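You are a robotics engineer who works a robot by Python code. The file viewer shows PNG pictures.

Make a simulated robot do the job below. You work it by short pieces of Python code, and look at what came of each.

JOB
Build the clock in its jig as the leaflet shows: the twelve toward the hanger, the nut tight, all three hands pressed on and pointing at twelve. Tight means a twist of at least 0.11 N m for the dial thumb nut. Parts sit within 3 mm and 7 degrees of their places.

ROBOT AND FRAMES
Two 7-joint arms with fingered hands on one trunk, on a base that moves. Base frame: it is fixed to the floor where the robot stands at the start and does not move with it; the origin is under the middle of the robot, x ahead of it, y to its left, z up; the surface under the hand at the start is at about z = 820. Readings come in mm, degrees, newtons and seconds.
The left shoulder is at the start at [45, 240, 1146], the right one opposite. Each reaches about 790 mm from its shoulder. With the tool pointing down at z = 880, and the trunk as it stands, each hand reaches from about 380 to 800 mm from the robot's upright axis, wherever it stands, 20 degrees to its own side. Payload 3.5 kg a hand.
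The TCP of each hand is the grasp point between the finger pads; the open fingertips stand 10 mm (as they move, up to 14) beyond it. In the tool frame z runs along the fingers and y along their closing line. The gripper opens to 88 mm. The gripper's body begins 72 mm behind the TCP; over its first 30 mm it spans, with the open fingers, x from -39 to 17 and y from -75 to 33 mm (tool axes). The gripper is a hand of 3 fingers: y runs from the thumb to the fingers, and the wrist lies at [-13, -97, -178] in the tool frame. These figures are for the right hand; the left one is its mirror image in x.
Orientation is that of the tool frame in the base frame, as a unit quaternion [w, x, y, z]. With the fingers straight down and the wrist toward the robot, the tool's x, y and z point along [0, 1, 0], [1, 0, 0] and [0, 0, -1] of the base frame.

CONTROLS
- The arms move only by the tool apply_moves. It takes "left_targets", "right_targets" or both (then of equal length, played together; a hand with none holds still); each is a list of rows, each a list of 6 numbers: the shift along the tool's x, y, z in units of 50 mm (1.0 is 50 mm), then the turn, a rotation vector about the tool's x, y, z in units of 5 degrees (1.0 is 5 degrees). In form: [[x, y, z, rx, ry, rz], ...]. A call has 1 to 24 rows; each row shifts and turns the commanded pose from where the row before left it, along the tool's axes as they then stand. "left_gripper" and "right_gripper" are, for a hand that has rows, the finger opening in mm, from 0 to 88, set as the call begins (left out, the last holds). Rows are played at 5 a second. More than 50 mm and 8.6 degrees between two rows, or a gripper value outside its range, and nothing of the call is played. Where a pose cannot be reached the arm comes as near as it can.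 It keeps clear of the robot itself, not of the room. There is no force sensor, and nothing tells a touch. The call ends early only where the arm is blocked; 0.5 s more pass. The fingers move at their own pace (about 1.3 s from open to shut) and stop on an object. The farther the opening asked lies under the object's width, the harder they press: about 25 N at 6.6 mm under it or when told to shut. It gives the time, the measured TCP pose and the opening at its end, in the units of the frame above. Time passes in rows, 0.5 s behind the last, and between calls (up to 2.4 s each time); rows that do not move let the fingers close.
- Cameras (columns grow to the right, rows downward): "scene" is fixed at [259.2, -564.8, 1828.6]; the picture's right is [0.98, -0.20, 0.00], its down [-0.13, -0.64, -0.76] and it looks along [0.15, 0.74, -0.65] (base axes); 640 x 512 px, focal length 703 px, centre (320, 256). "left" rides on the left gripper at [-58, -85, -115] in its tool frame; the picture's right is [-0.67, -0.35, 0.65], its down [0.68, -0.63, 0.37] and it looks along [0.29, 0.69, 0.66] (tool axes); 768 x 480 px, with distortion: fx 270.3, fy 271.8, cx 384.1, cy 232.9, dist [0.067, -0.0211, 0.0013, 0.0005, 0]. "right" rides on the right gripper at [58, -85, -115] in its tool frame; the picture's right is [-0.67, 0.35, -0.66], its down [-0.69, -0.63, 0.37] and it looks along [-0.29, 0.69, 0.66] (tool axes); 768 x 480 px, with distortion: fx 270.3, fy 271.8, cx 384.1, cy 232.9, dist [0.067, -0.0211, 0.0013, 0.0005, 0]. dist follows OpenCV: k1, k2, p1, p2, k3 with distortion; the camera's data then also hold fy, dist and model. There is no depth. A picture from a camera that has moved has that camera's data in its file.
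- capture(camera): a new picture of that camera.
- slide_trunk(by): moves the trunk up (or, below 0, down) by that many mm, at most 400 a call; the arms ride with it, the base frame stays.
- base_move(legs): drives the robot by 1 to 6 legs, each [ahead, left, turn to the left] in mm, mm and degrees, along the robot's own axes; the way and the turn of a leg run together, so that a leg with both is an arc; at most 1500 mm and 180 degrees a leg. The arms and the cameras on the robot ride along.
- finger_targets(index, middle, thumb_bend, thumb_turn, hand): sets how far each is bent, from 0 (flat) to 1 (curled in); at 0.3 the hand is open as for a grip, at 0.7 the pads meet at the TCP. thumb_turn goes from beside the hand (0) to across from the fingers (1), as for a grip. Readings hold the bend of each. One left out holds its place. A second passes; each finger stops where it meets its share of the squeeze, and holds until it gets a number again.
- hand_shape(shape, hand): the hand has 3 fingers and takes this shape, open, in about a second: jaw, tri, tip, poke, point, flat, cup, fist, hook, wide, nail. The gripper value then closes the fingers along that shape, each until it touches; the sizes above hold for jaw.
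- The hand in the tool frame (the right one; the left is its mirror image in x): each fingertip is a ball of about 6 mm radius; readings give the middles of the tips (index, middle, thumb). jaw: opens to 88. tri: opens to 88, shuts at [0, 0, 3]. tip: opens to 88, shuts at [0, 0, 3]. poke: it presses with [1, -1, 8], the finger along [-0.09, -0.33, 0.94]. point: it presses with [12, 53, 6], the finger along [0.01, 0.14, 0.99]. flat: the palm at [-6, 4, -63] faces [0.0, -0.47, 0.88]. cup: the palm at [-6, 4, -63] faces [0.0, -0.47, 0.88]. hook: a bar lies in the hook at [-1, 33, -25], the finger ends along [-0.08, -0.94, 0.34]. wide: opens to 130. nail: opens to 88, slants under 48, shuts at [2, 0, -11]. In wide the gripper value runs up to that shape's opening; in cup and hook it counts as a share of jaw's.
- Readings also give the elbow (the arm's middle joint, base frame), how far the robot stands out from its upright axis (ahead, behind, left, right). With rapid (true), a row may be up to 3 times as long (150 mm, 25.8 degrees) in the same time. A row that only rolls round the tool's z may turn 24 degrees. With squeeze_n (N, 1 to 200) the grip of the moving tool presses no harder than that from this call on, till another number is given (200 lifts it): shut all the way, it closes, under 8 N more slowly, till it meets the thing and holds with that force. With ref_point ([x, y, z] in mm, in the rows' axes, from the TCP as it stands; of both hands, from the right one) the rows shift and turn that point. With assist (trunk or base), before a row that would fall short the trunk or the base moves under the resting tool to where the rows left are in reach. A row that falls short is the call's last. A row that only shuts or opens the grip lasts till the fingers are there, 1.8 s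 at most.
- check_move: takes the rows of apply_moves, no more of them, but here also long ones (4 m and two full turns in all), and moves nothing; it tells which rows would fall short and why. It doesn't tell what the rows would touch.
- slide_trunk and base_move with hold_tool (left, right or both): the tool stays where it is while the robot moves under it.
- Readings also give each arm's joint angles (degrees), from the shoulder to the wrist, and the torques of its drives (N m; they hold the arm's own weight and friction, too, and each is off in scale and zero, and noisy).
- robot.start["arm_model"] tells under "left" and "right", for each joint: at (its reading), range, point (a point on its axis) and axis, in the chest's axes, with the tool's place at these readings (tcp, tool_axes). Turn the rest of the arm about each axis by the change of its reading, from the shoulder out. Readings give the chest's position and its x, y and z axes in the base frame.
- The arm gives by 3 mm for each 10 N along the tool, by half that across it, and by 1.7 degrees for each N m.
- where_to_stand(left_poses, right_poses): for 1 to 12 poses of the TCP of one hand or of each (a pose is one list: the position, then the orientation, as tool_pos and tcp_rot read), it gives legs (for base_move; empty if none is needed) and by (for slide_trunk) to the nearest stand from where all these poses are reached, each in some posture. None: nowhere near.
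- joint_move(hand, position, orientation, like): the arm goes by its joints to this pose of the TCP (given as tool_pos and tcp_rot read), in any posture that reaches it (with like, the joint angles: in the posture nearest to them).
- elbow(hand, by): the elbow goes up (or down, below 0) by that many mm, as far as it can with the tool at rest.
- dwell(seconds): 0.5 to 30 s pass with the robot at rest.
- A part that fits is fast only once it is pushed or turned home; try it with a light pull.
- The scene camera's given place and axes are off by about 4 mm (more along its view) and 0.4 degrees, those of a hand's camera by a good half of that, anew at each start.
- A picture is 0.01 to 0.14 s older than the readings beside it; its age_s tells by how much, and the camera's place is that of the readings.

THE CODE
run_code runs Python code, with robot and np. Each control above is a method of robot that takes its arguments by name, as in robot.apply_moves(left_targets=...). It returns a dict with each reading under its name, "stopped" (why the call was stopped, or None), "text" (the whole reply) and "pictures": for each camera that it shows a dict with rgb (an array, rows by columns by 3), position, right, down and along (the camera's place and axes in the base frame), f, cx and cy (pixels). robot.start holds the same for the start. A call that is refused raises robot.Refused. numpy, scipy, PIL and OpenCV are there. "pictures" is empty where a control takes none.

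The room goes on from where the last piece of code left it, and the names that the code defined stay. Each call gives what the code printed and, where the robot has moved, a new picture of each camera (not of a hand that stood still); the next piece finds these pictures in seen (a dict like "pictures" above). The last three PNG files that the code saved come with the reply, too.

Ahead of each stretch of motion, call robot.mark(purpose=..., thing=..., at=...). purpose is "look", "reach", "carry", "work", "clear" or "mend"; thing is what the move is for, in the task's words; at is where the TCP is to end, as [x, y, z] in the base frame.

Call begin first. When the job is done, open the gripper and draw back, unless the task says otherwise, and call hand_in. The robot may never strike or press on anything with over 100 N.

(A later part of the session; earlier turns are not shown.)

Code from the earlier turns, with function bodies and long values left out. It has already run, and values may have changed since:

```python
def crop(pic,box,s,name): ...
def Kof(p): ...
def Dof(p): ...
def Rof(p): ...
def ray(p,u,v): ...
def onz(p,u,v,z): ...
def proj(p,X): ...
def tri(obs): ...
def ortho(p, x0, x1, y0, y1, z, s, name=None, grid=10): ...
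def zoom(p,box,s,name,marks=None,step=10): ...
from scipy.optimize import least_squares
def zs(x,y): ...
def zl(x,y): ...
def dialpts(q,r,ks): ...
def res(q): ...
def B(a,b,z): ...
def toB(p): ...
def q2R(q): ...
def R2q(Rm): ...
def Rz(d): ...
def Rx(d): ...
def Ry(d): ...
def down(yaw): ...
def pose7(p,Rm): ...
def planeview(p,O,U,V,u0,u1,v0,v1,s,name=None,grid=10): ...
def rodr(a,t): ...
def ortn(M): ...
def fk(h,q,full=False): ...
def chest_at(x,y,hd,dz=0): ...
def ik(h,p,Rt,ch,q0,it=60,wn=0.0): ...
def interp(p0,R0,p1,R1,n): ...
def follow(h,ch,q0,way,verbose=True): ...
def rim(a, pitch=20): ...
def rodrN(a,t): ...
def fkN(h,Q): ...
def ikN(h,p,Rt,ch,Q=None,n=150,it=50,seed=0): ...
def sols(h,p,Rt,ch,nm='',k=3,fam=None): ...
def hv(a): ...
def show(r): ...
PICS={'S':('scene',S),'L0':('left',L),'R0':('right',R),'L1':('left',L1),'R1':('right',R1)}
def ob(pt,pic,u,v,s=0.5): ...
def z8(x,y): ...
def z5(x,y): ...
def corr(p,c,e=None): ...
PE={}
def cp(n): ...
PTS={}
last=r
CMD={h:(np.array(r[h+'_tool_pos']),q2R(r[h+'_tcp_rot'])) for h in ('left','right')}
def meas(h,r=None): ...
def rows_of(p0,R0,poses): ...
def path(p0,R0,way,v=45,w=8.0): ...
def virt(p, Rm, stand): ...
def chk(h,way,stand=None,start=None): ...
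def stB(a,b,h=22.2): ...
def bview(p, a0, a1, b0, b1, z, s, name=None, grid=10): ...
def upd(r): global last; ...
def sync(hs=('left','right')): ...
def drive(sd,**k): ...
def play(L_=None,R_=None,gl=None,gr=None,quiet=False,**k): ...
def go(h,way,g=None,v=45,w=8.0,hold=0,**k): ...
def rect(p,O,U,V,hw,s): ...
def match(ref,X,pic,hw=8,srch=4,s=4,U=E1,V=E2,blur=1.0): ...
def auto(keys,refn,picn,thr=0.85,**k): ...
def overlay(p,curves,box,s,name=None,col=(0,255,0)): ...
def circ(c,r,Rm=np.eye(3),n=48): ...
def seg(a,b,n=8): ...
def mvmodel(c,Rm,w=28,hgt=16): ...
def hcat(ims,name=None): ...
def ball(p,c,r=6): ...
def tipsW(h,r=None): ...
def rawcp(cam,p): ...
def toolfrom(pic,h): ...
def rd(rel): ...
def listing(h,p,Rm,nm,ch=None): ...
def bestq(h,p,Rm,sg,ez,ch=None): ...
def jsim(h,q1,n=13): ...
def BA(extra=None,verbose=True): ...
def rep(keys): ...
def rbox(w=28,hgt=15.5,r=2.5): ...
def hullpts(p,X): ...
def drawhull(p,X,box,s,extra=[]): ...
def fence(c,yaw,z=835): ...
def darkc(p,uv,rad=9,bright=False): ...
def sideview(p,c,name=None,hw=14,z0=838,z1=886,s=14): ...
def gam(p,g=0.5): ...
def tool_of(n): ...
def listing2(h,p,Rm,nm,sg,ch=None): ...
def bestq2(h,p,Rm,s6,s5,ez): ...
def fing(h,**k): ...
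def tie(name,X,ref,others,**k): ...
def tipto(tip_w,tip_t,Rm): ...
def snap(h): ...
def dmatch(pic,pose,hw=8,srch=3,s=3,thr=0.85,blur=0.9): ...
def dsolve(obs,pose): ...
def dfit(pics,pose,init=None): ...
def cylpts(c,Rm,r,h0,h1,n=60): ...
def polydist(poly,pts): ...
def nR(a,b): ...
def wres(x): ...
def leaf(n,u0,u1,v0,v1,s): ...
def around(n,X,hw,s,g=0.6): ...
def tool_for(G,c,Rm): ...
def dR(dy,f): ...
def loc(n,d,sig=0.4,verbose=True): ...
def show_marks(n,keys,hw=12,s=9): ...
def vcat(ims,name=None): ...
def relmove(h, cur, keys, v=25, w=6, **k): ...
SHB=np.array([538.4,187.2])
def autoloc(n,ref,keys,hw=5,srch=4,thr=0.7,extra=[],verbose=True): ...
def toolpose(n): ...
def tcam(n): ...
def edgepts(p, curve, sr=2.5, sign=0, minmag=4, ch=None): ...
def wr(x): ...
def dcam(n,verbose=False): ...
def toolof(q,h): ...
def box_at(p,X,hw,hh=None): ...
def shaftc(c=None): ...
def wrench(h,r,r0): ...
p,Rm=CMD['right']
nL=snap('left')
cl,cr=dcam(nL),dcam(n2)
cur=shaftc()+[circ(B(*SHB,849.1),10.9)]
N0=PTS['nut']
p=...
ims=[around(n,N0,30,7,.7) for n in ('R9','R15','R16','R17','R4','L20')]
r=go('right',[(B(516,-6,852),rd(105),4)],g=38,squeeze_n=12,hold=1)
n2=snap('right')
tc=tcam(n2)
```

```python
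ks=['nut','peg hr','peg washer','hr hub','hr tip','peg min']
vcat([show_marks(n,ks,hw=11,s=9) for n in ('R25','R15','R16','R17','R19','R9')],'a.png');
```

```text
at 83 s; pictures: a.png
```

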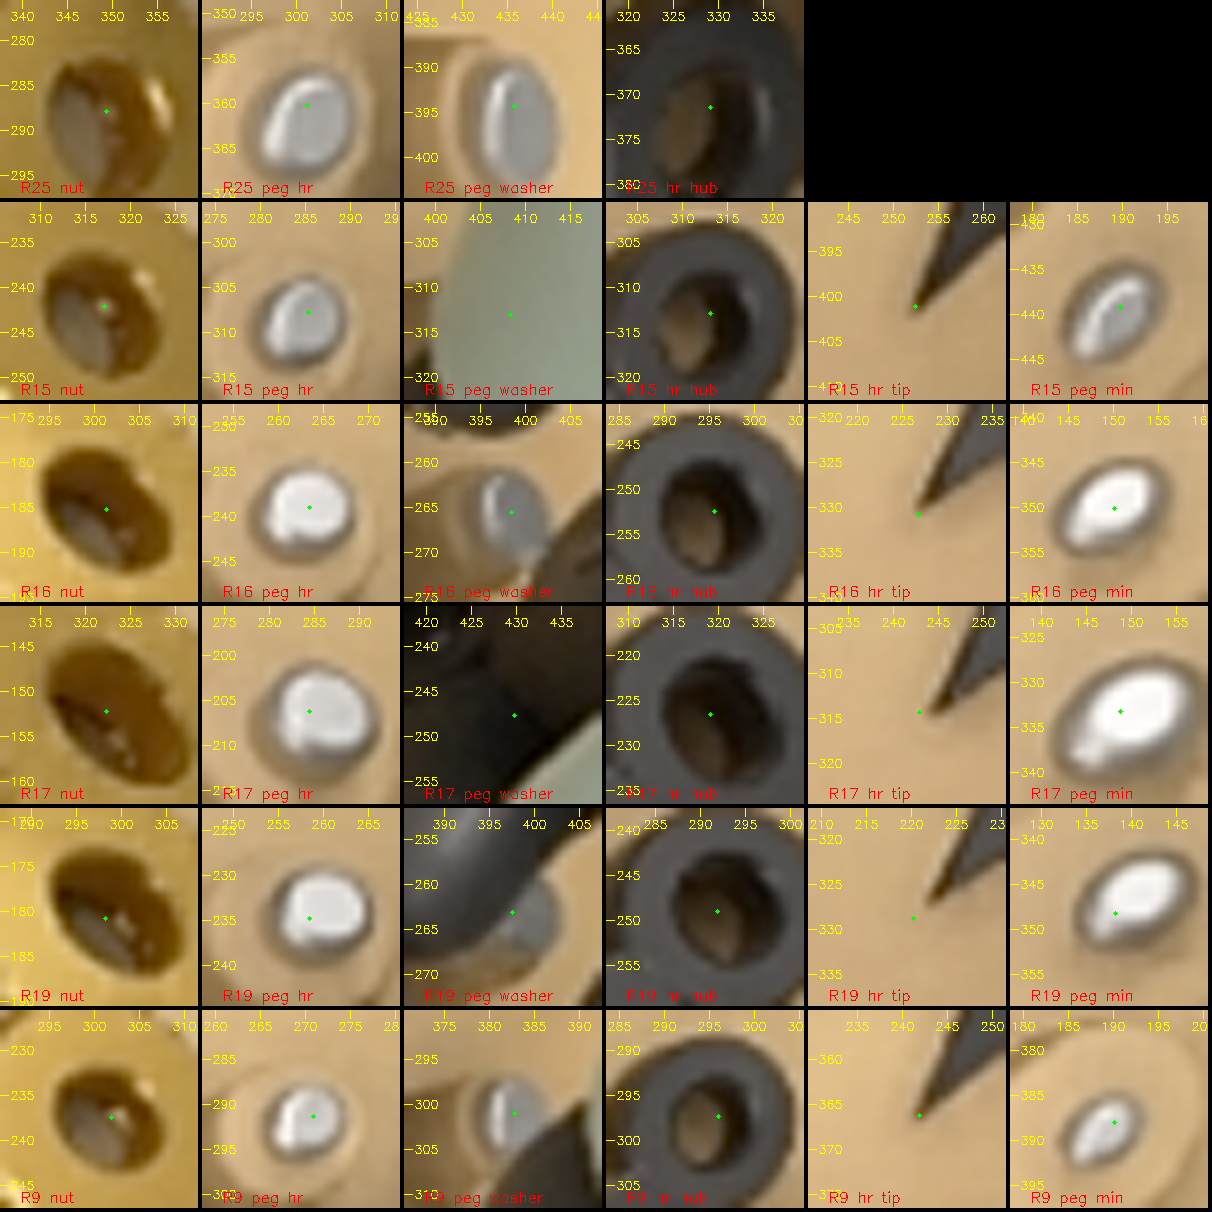

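```python
lab={'R25':{'nut':(349.6,289.7),'peg hr':(301.9,362),'peg washer':(436.4,396.4),'hr hub':(328.8,373.3)},
'R15':{'nut':(316.8,243),'peg hr':(285.5,308.5),'hr hub':(312.7,314),'hr tip':(252,402),'peg min':(190.2,439)},
'R16':{'nut':(301.3,185.3),'peg hr':(263.6,238.7),'hr hub':(295.2,252.9),'hr tip':(226.8,330.5),'peg min':(150.3,349.3)},
'R17':{'nut':(323.6,152.6),'peg hr':(286.3,206.4),'hr hub':(320.6,227),'hr tip':(244.3,314.7),'peg min':(150.8,332.7)},
'R9':{'nut':(301.6,237.7),'peg hr':(271,291.5),'hr hub':(295.2,297.8),'hr tip':(241.7,366.5),'peg min':(189.7,388)}}
for n,d in lab.items():
    for k,uv in d.items(): ob(k,n,*uv,0.4)
for k,uv in {'sNR':(335.2,128.5),'pNR':(362.4,127.6),'pNL':(393.8,99.3)}.items(): ob(k,'R9',*uv)
BA();rep(['nut','peg hr','peg min','hr hub','hr tip','min hub','min tip','sec top','sec tip','sNR'])
pt,Rt=toolpose('R25');print(toB(pt),Rt.T@(PTS['nut']-pt))
```

```text
rms 0.4434669006334564 {'scene': array([-0.51, -1.76, -2.74, -0.13,  0.23, -0.19]), 'left': array([-1.55,  1.15,  1.24,  0.11, -0.03,  0.06]), 'right': array([ 0.76,  1.16,  5.07, -0.2 ,  0.17,  0.04])}
nut          [516.34  -6.35 833.21] {'L0': 0.5, 'R0': 0.5, 'S': 0.2, 'R5': 0.2, 'R8': 0.1, 'R25': 0.3, 'R15': 0.1, 'R16': 0.1, 'R17': 0.1, 'R9': 0.1}
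peg hr       [522.79 -53.45 840.62] {'L0': 0.2, 'R0': 0.3, 'S': 0.3, 'R5': 0.3, 'R8': 0.2, 'R25': 0.2, 'R15': 0.1, 'R16': 0.1, 'R17': 0.1, 'R9': 0.2}
peg min      [ 522.57 -108.42  840.02] {'S': 0.5, 'L0': 0.1, 'R0': 0.1, 'R5': 0.5, 'R8': 0.3, 'R15': 0.3, 'R16': 0.1, 'R17': 0.1, 'R9': 0.1}
hr hub       [539.29 -43.48 832.68] {'L0': 0.2, 'R0': 0.7, 'S': 0.5, 'R5': 0.3, 'R8': 0.4, 'R25': 0.3, 'R15': 0.2, 'R16': 0.2, 'R17': 0.4, 'R9': 0.4}
hr tip       [539.13 -89.07 826.24] {'S': 1.1, 'L0': 0.6, 'R0': 0.1, 'R5': 0.1, 'R8': 0.3, 'R15': 0.3, 'R16': 0.1, 'R17': 0.1, 'R9': 0.2}
min hub      [ 539.01 -123.67  835.34] {'S': 0.2, 'L0': 0.5, 'R0': 0.1, 'R5': 0.2, 'R8': 0.3}
min tip      [ 595.11 -129.27  869.53] {'S': 0.5, 'L0': 0.3, 'R0': 0.0, 'R5': 0.1, 'R8': 0.5}
sec top      [ 522.31 -163.09  844.85] {'S': 0.1, 'L0': 0.2, 'R0': 0.2, 'R8': 0.1}
sec tip      [ 591.28 -163.77  839.13] {'S': 0.8, 'L0': 0.3, 'R0': 0.7, 'R8': 0.4}
sNR          [470.88 119.65 828.67] {'L0': 0.2, 'R1': 0.3, 'S': 0.5, 'L8': 0.2, 'R5': 0.4, 'R3': 0.2, 'L10': 0.4, 'R9': 0.1}
[516.7   -6.72 851.86] [ 0.18  0.48 18.65]
at 83 s; pictures: none, as the robot has not moved
```

```python
p,Rm=CMD['right'];ref=last
p1=p+Rm@[0.2,0.9,0]
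r=go('right',[(p1+[0,0,-12],Rm,6),(p1+[0,0,-17.0],Rm,2.5)]);print('force',wrench('right',last,ref))
r=go('right',[(CMD['right'][0],Rm)],g=10,hold=3,squeeze_n=12)
na=snap('right')
robot.mark(purpose='carry',thing='dial thumb nut',at=list(B(538.4,187.2,866)))
r=go('right',[(p1+[0,0,-9],Rm,8),(p1+[0,0,10],Rm,12)])
nb=snap('right')
hcat([zoom(cp(n),(320,225,420,335),6,None) for n in (na,nb)],'a.png');
```

```text
t 84.8 chest [24.5, 128.1, 1144.9]
right [480.4 189.2 836.6] B [516.28  -6.34 836.6 ] err [ 1.09 -0.81  1.6 ] rot err [ 0.04 -0.11  0.1 ] w 37.6 
   q [49.2, 41.1, -38.0, 92.9, 118.2, -97.0, -30.6] el [417.8, -133.6, 984.1] tips [[7.2, 25.5, 3.0], [-7.3, 24.6, 3.0], [0.3, -25.3, 2.7]]
force [-0.29  0.22  2.61]
t 86.0 chest [24.6, 127.9, 1144.9]
right [480.5 189.3 836.7] B [516.41  -6.29 836.7 ] err [ 1.19 -0.71  1.7 ] rot err [-0.07 -0.15  0.1 ] w 16.7 
   q [49.2, 41.1, -38.0, 92.9, 118.1, -97.0, -30.5] el [417.8, -133.6, 984.1] tips [[7.6, 14.2, 4.1], [-6.2, 12.8, 3.6], [0.0, -13.5, 1.8]]
t 87.0 chest [24.9, 128.0, 1144.8]
right [481.2 188.6 862.2] B [516.79  -7.2  862.2 ] err [ 1.89 -1.41  0.2 ] rot err [-0.07 -0.15  0.1 ] w 11.2 
   q [51.5, 43.2, -38.0, 95.2, 121.1, -98.0, -27.3] el [423.4, -136.5, 997.4] tips [[8.4, 11.2, 3.0], [-8.8, 11.1, 2.1], [-1.3, -9.8, 2.1]]
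at 87 s; pictures: scene, right, a.png
```

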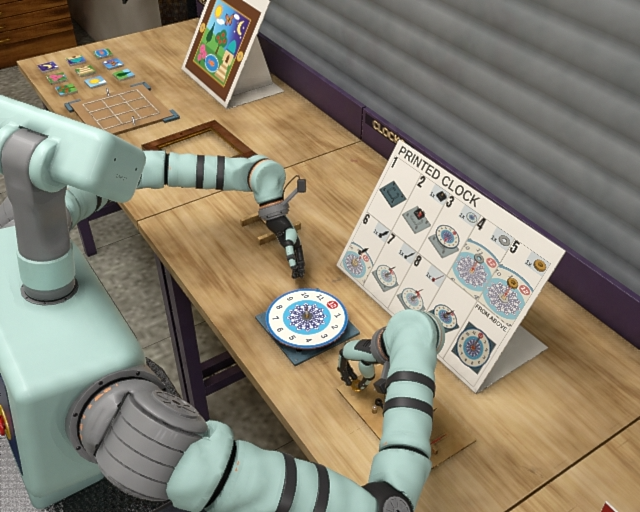

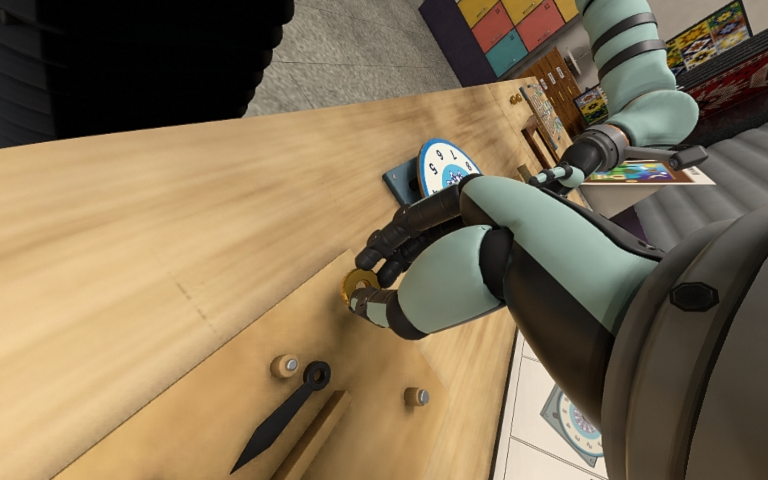

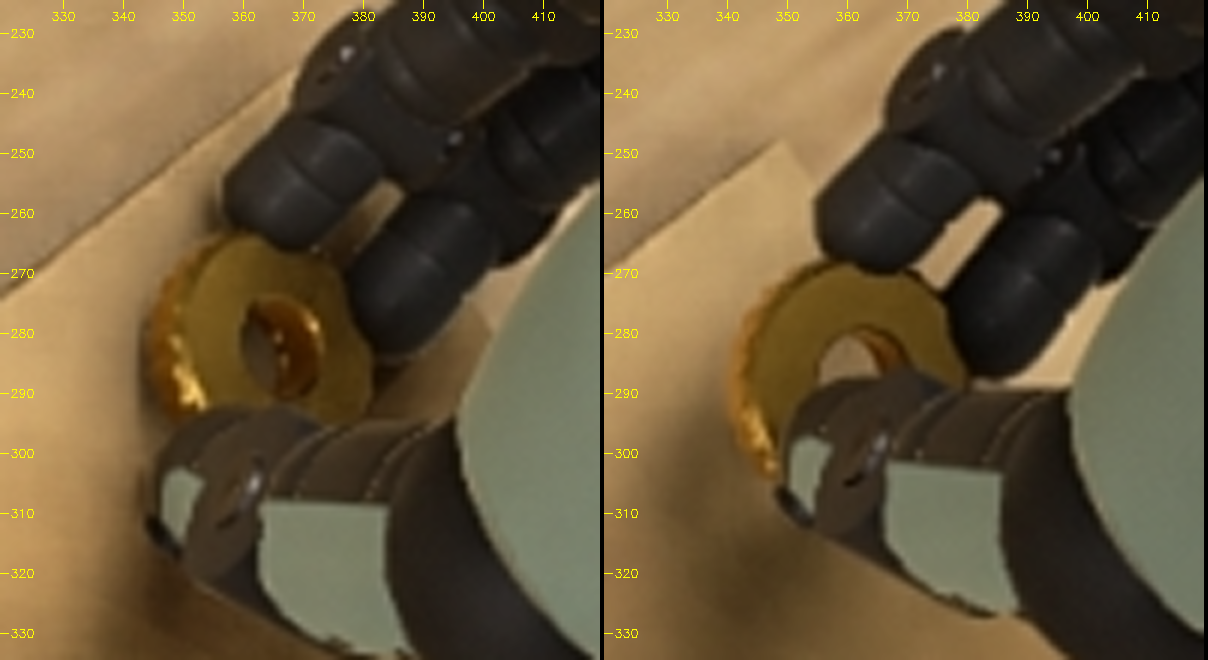

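```python
robot.mark(purpose='mend',thing='dial thumb nut',at=list(B(516,-6,844)))
ref=last;p,Rm=CMD['right']
r=go('right',[(p+[0,0,-14],Rm,7),(p+[0,0,-19],Rm,2.5)]);print('force',wrench('right',last,ref))
na=snap('right')
r=go('right',[(CMD['right'][0],Rm),(CMD['right'][0],Rm),(CMD['right'][0]+[0,0,3],Rm),(CMD['right'][0]+[0,0,12],Rm,5)],g=40)
nb=snap('right')
hcat([zoom(cp(n),(310,225,420,335),6,None) for n in (na,nb)],'a.png');
```

```text
t 88.3 chest [25.0, 128.0, 1144.9]
right [480.4 189.7 842.4] B [516.46  -5.88 842.4 ] err [ 1.09 -0.31 -0.6 ] rot err [-0.22 -0.07  0.1 ] w 11.9 
   q [49.9, 42.0, -38.2, 93.8, 119.0, -97.0, -29.7] el [416.8, -137.8, 990.1] tips [[7.0, 11.3, 3.0], [-6.4, 10.6, 1.6], [-0.7, -10.7, 2.0]]
force [-0.16  0.59 -1.04]
t 90.9 chest [24.9, 128.0, 1144.9]
right [479.8 189.  854.8] B [515.64  -6.3  854.8 ] err [ 0.49 -1.01 -0.2 ] rot err [-0.07 -0.15  0.1 ] w 37.9 
   q [51.0, 43.0, -38.2, 95.0, 120.4, -97.5, -28.1] el [419.0, -136.7, 994.7] tips [[9.1, 26.7, 3.5], [-6.4, 26.2, 2.8], [-0.3, -26.5, 3.2]]
at 91 s; pictures: scene, right, a.png
```

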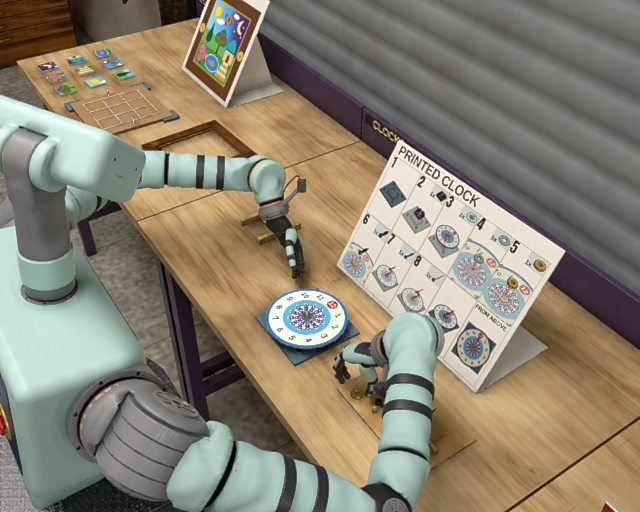

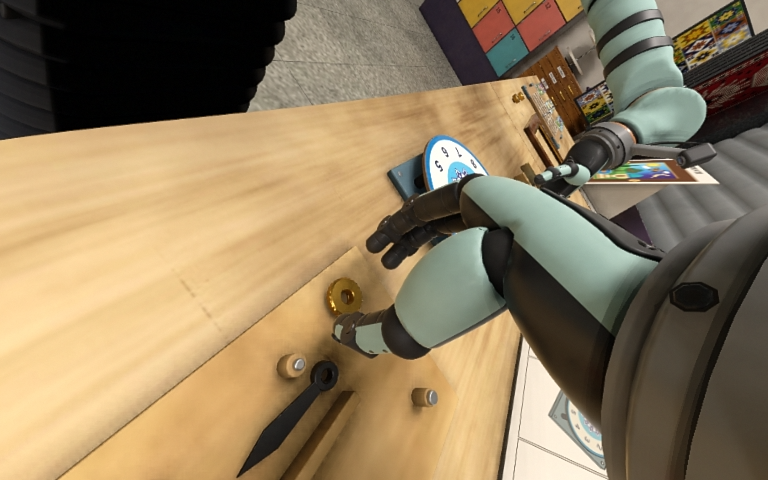

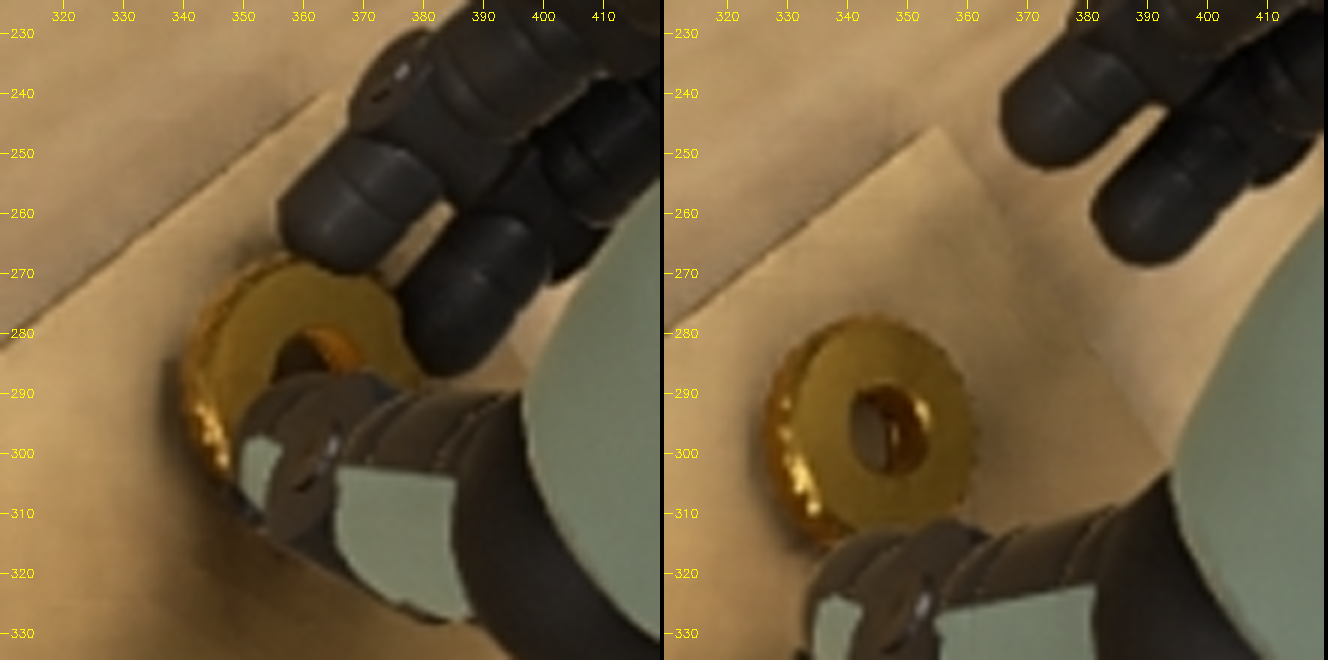

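```python
vcat([show_marks(nb,['peg hr','peg washer','hr hub'],hw=11,s=9)],'a.png')
autoloc(nb,'R25',['peg hr','peg washer','hr hub'],hw=4,srch=3)
Nw=onz(cp(nb),347.1,296.3,833.2);pt,Rt=toolpose(nb);nt=Rt.T@(Nw-pt);print(toB(Nw),nt)
robot.mark(purpose='mend',thing='dial thumb nut',at=list(Nw-[0,0,13]))
r=robot.hand_shape(shape='nail',hand='right');upd(r)
p,Rm=CMD['right'];p1=p+Rm@[nt[0]-0.9,nt[1]+0.8,0];dz=toB(pt)[2]-820.0
r=go('right',[(p1+[0,0,-4],Rm,1),(p1+[0,0,-dz+10],Rm,7)],g=33,squeeze_n=5,quiet=True);ref=last
r=go('right',[(p1+[0,0,-dz],Rm,3.5)]);print('force',wrench('right',last,ref))
n2=snap('right');zoom(cp(n2),(330,220,430,340),8,'b.png');
```

```text
['peg hr', 'peg washer', 'hr hub']
R29 PE [-0.62 -0.08  0.02  0.04 -0.05 -0.01] res [0.21 0.13 0.12]
[518.38  -8.33 833.2 ] [-1.99 -1.97 21.96]
t 96.3 chest [26.2, 128.3, 1145.0]
right [483.8 189.9 822.4] B [519.69  -6.98 822.4 ] err [ 1.48 -0.93  2.56] rot err [-0.36 -0.36  0.14] w 33.3 
   q [48.7, 40.3, -38.8, 90.9, 116.7, -95.9, -32.9] el [411.3, -131.7, 976.1] tips [[0.7, 22.7, -11.2], [-7.8, -3.5, -38.5], [1.1, -22.7, -12.1]]
force [ 0.48 -0.59  5.6 ]
at 96 s; pictures: scene, right, a.png, b.png
```

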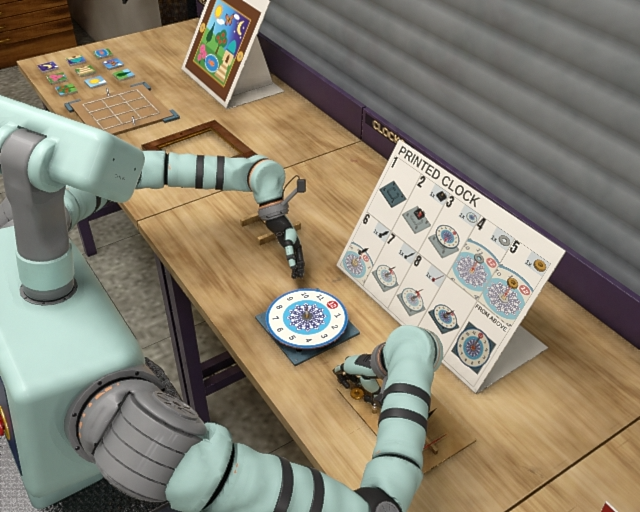

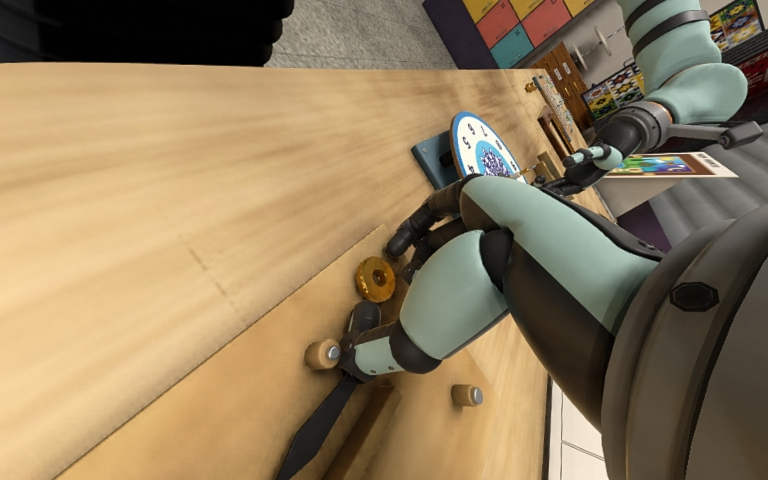

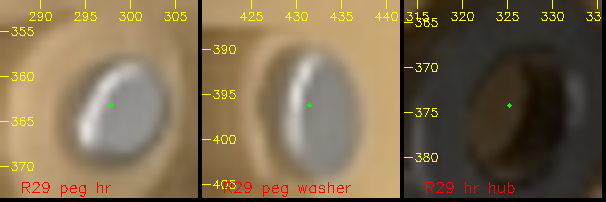

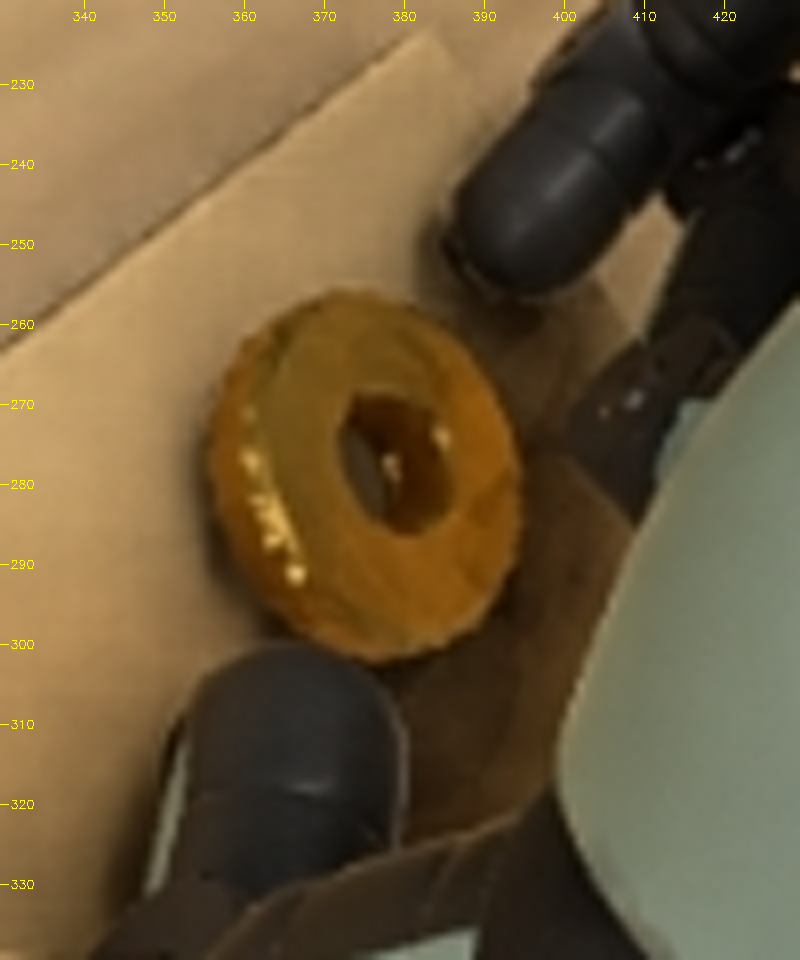

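```python
print(toB(toolpose('R17')[0]),PE['R17'])
vcat([show_marks(n2,['peg hr','peg washer'],hw=14,s=9),zoom(gam(cp(n2),.5),(300,320,420,430),7,None)],'a.png')
tc=tcam(n2);print([onz(tc,378.7,277.5,z) for z in (-10,-11,-12,-13)])
l_=rawcp('left',robot.capture(camera='left')['pictures']['left']);zoom(gam(l_,.6),(590,270,700,360),9,'b.png');
```

```text
[580.07 -39.33 821.13] [-0.51  0.13  0.04  0.03 -0.06 -0.03]
[array([  1.36,  -1.05, -10.  ]), array([  1.9 ,  -1.85, -11.  ]), array([  2.43,  -2.64, -12.  ]), array([  2.96,  -3.43, -13.  ])]
at 96 s; pictures: a.png, b.png
```

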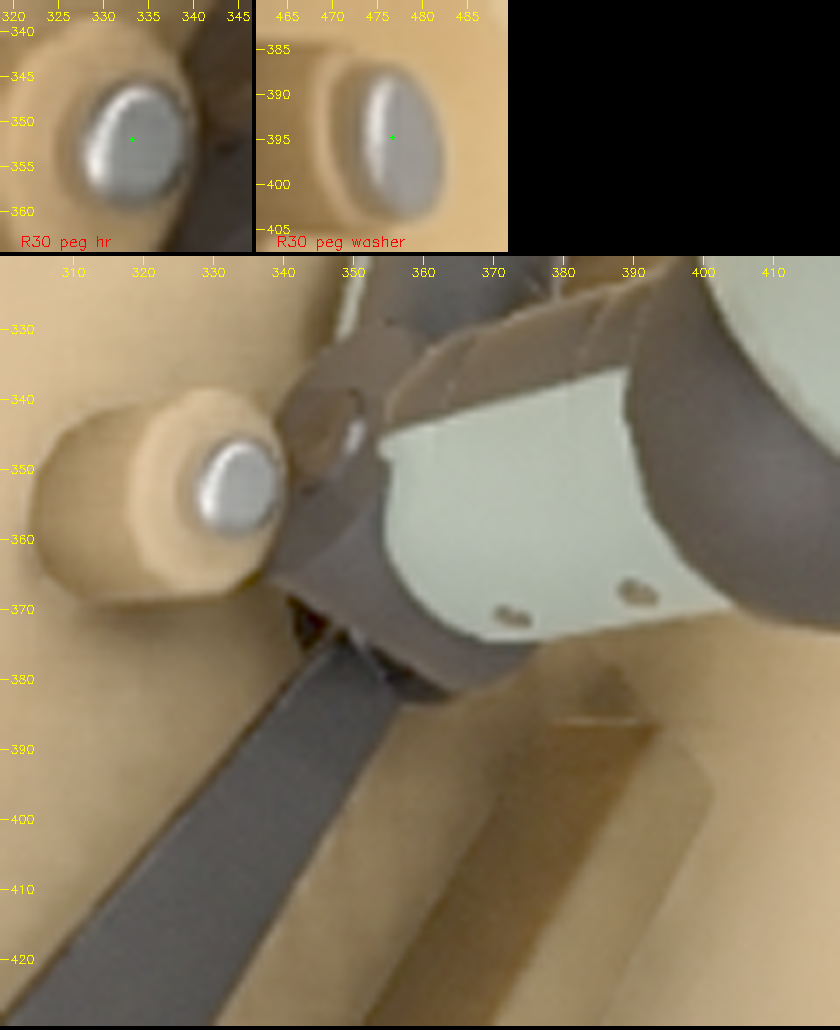

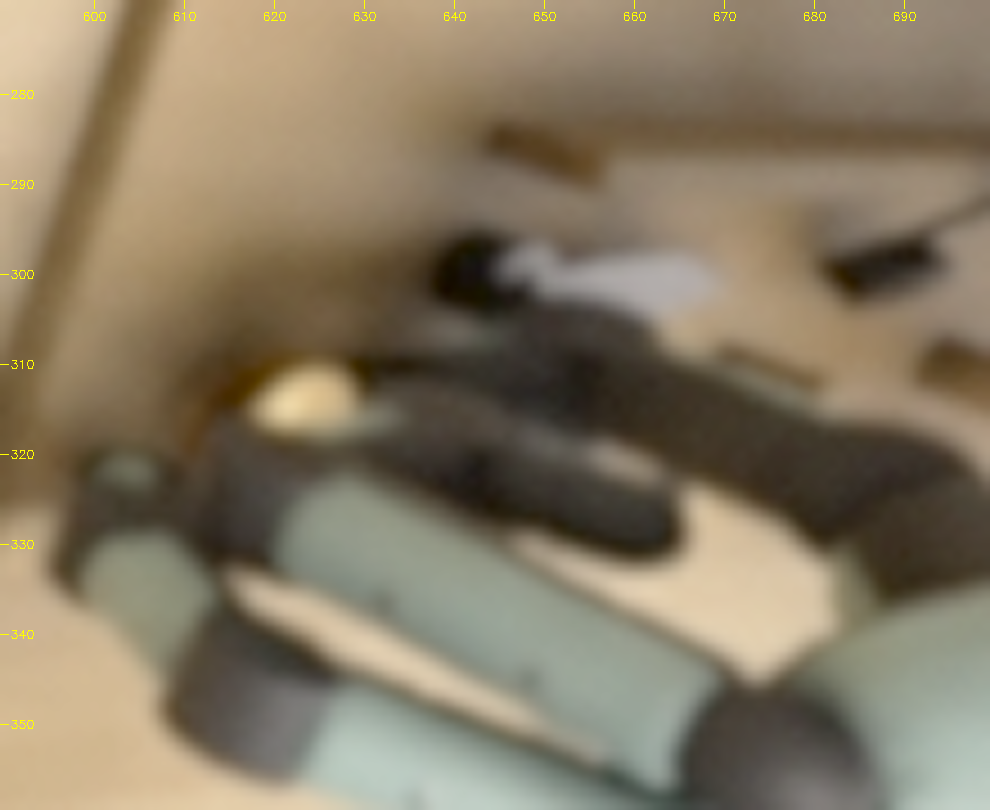

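```python
p,Rm=CMD['right']
r=go('right',[(p,Rm)],g=0,hold=5,squeeze_n=5);print('force',wrench('right',last,ref))
na=snap('right');a=zoom(cp(na),(330,220,430,340),8,None);hcat([a,zoom(gam(cp(na),.5),(300,320,420,430),7,None)],'a.png');print(toB(toolpose(na)[0]))
```

```text
t 98.5 chest [25.2, 126.3, 1144.6]
right [484.  190.5 822. ] B [520.1  -6.5 822. ] err [ 1.68 -0.33  2.16] rot err [-0.07 -0.15  0.1 ] w 17.9 
   q [48.6, 40.3, -38.7, 90.7, 116.8, -95.8, -33.2] el [412.8, -128.0, 977.2] tips [[2.7, 14.0, -10.8], [-7.3, -3.0, -47.5], [2.0, -17.2, -10.9]]
force [ 1.39 -0.01  2.7 ]
[520.    -7.64 821.42]
at 99 s; pictures: scene, right, a.png
```

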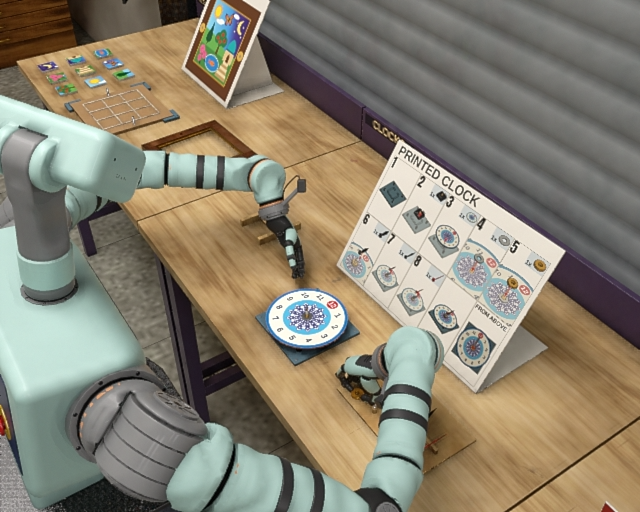

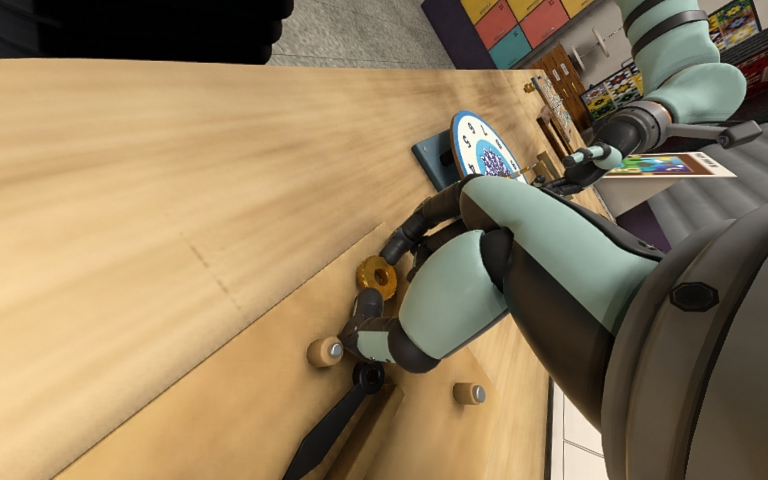

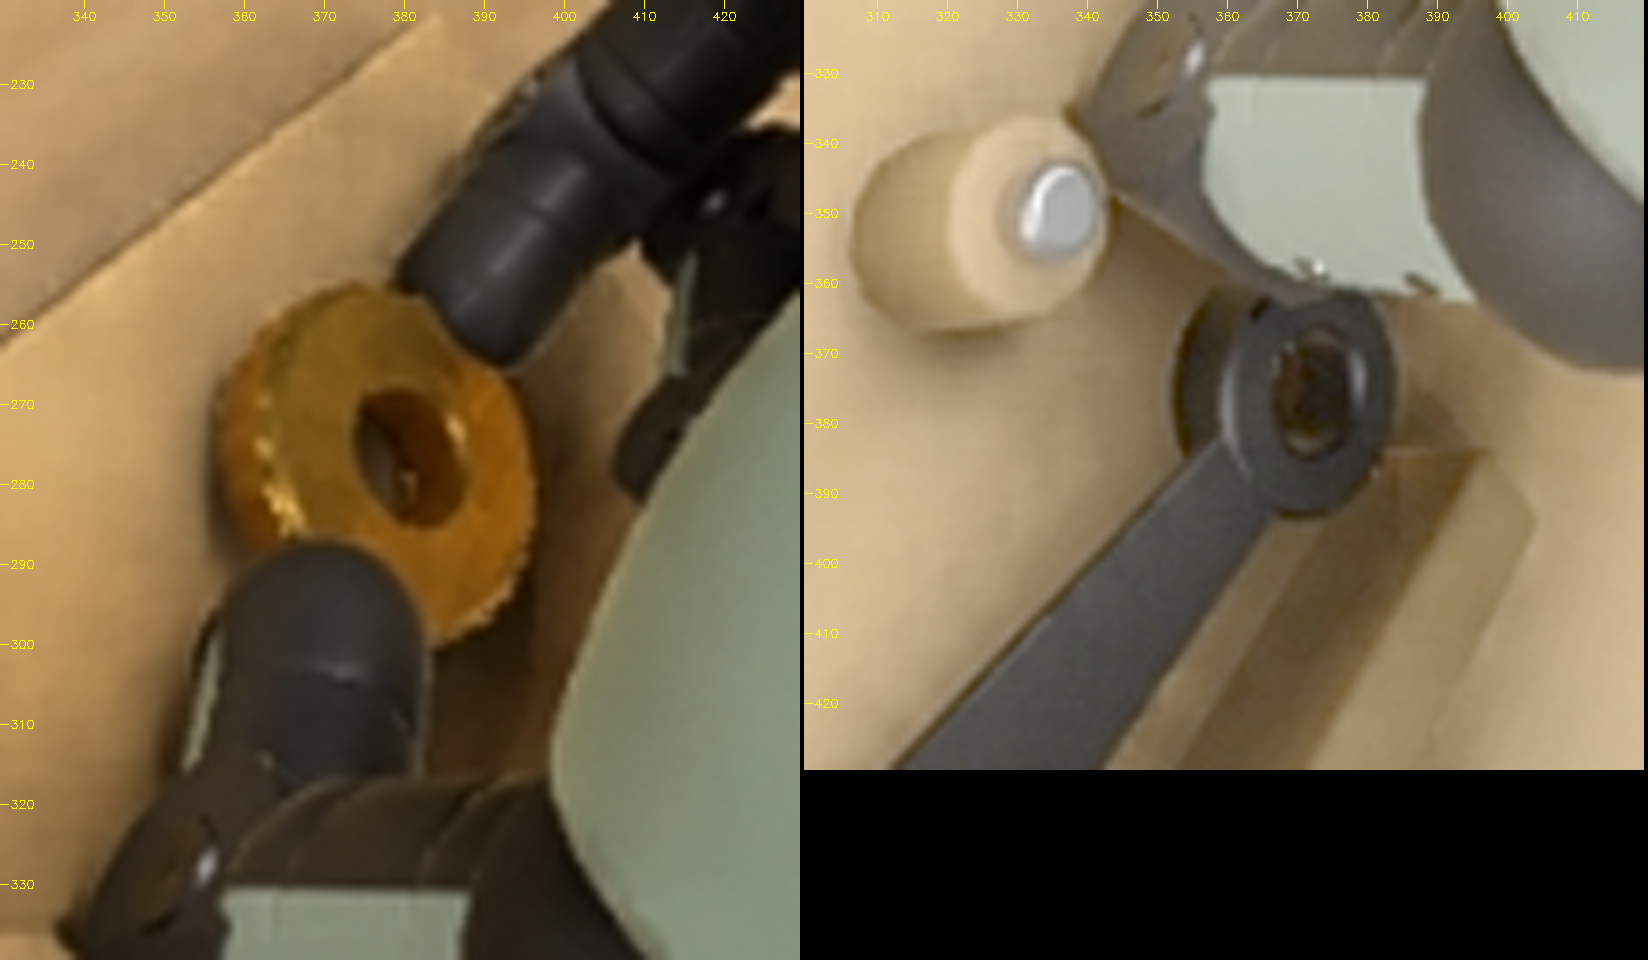

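```python
robot.mark(purpose='carry',thing='dial thumb nut',at=list(B(538.4,187.2,850)))
p,Rm=CMD['right']
r=go('right',[(p+[0,0,40],Rm,8)])
nb=snap('right')
hcat([zoom(cp(n),(340,235,420,320),8,None) for n in (na,nb)],'a.png');
```

```text
t 99.9 chest [25.5, 126.5, 1144.2]
right [483.4 189.7 860.7] B [519.24  -7.01 860.7 ] err [ 1.08 -1.13  0.86] rot err [-0.07 -0.15  0.1 ] w 18.4 
   q [51.6, 42.6, -37.6, 94.4, 121.0, -98.7, -27.6] el [421.7, -135.8, 995.5] tips [[2.4, 14.1, -10.6], [-6.7, -3.2, -44.6], [1.6, -16.6, -11.6]]
at 100 s; pictures: scene, right, a.png
```

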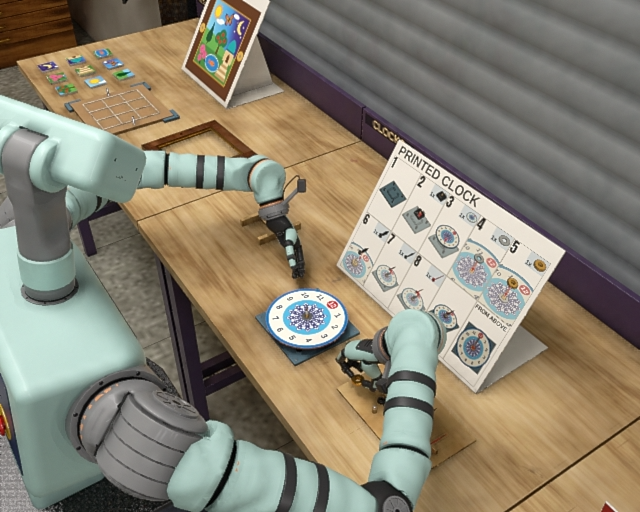

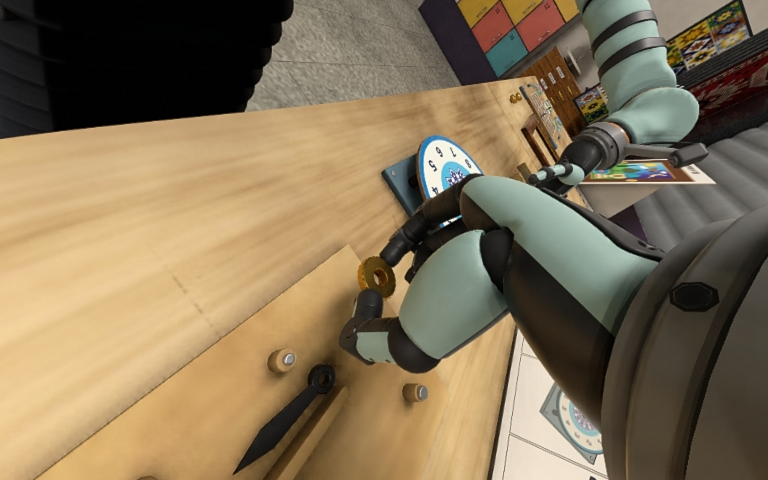

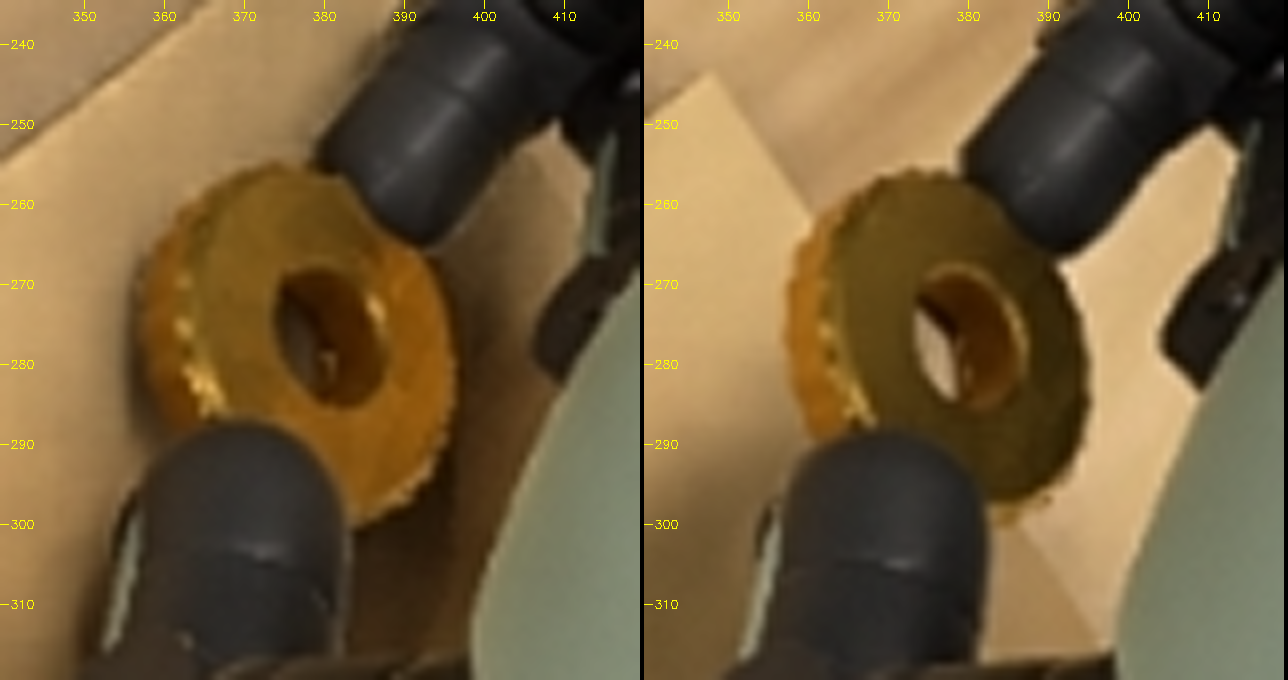

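```python
GN=np.array([2.0,-1.7,-11.3])   # middle of the nut's top face in the tool frame
sync(['right']);Rn=rd(130)
tg=B(*SHB,892)-Rn@GN
r=go('right',[(B(522,60,885),rd(113),30),(B(534,150,886),rd(126),32),(tg,Rn,15)],hold=1)
nL=snap('left');n2=snap('right');cl,cr=dcam(nL),dcam(n2)
pt,Rt=toolof(cr,'right');Nc=pt+Rt@GN;print('nut',toB(Nc))
cur=shaftc()+[circ(Nc,11),circ(Nc,4.4),circ(Nc-[0,0,6.5],11)]
hcat([overlay(gam(cl,.7),cur,box_at(cl,B(*SHB,882),38),9),overlay(gam(cr,.7),cur,box_at(cr,B(*SHB,882),38),9)],'a.png');
```

```text
t 102.4 chest [26.6, 129.1, 1143.5]
right [425.6 381.8 879.4] B [538.31 192.69 879.4 ] err [-1.59  2.49 -1.3 ] rot err [-0.06  0.1  -0.1 ] w 17.1 
   q [76.4, 9.6, -47.2, 55.2, 125.7, -107.8, -42.6] el [409.5, 80.1, 1043.8] tips [[2.4, 14.1, -10.6], [-6.7, -2.8, -45.6], [3.0, -17.3, -11.2]]
L26 dial seen at [537.66 185.59 847.5 ] twelve 0.37 tilt [ 0.06 -0.07] n 20 rms 0.10
R33 dial seen at [536.98 185.61 846.97] twelve 0.56 tilt [0.4  0.27] n 13 rms 0.13
nut [538.58 190.36 890.08]
at 102 s; pictures: scene, right, a.png
```

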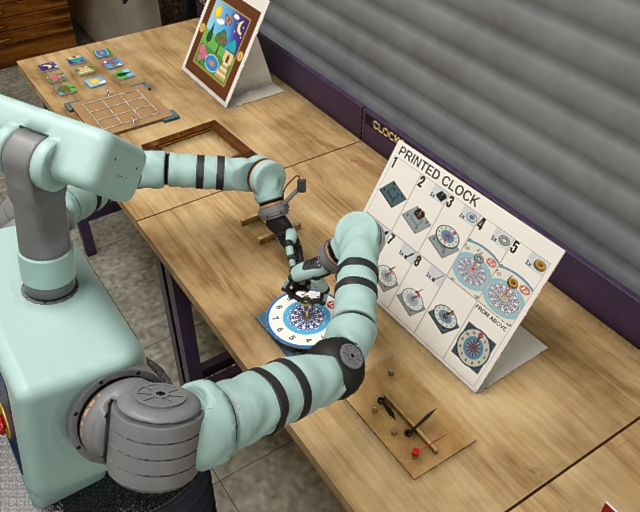

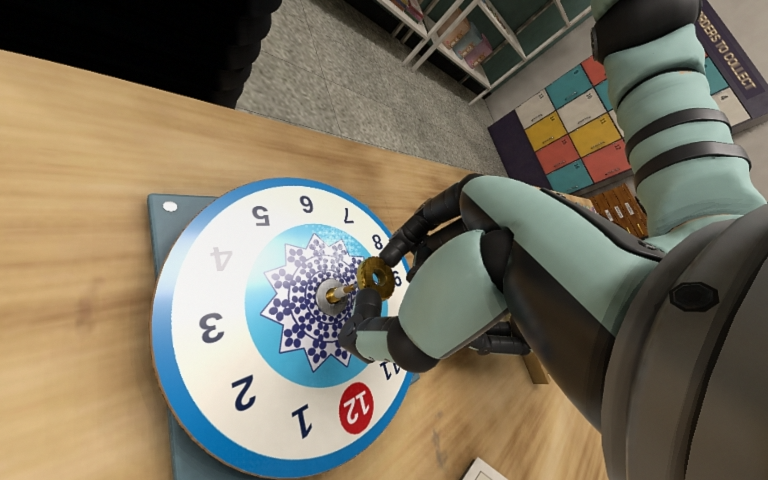

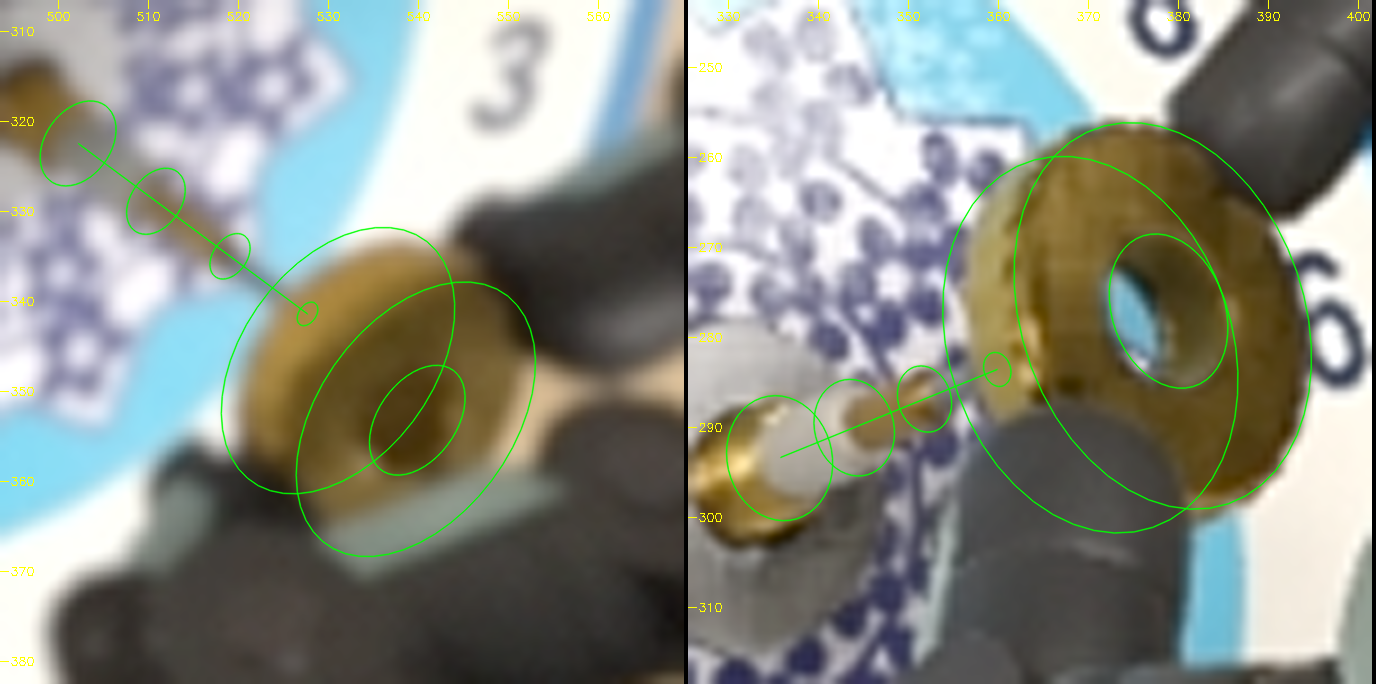

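```python
def rcyl(c,Rm,r,h,e=1.2,n=48):
    out=[]
    for a in np.linspace(0,np.pi/2,4):
        out+=[circ(np.array(c)-Rm[:,2]*(e-e*np.sin(a)),r-e+e*np.cos(a),Rm,n),circ(np.array(c)-Rm[:,2]*(h-e+e*np.sin(a)),r-e+e*np.cos(a),Rm,n)]
    return np.concatenate(out)
def fitcyl(views,x0,r,h,rh=None,e=1.2,sr=0.3,sh=0.6,stilt=10):
    # views: (camera, outline points, hole-top points, hole-top middle or None); x: middle of the top face (bench), two tilts, radius, height
    def res(x):
        c=B(*x[:3]);Rm=nR(x[3],x[4]);X=rcyl(c,Rm,x[5],x[6],e);o=[[(x[5]-r)/sr*.4,(x[6]-h)/sh*.4,(x[3]-x0[3])/stilt*.4,(x[4]-x0[4])/stilt*.4]]
        for p,po,ph,pc in views:
            if len(po):o.append(polydist(hullpts(p,X),po))
            if len(ph):o.append(polydist(hullpts(p,circ(c,rh,Rm)),ph))
            if pc is not None:o.append(proj(p,c)[0]-pc)
        return np.concatenate(o)
    s=least_squares(res,list(x0)+[r,h],diff_step=None,x_scale=[1,1,1,5,5,1,1],jac='3-point',loss='soft_l1',f_scale=0.5)
    C=np.linalg.inv(s.jac.T@s.jac)*0.4**2;print('fit',s.x,'+-',np.sqrt(np.diag(C)),'rms %.2f'%np.std(s.fun));return s.x
def drawcyl(p,x,box,s,rh=None,extra=[],e=1.2,g=.7):
    c=B(*x[:3]);Rm=nR(x[3],x[4]);return drawhull(gam(p,g),rcyl(c,Rm,x[5],x[6],e),box,s,extra+([circ(c,rh,Rm)] if rh else []))
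x=fitcyl([(cl,[(535,333.5),(530,335.8),(524,343),(520.3,351),(520.5,357),(551.2,352),(549,357.5),(541,333.7)],[],(538.2,353)),
 (cr,[(372,256.3),(365,258.7),(359,264),(356.3,273),(357,281),(360,288),(394.5,283),(393,292),(388,298),(392.5,272)],[(372.3,274),(373.5,281),(378,285.5),(385.5,281),(384,273),(377,268.5)],None)],[538.5,190,890,0,0],11.1,6.5,4.4)
hcat([drawcyl(cl,x,box_at(cl,B(*x[:3]),28),11,4.4,shaftc()),drawcyl(cr,x,box_at(cr,B(*x[:3]),28),11,4.4,shaftc())],'a.png');
print('in tool',Rt.T@(B(*x[:3])-pt),Rt.T@nR(x[3],x[4])[:,2])
```

```text
fit [538.64 190.64 889.86   0.49  -0.08  11.49   4.73] +- [0.09 0.11 0.14 1.29 0.71 0.12 0.27] rms 0.39
in tool [  1.78  -1.52 -11.07] [-0.01 -0.   -1.  ]
at 102 s; pictures: a.png
```

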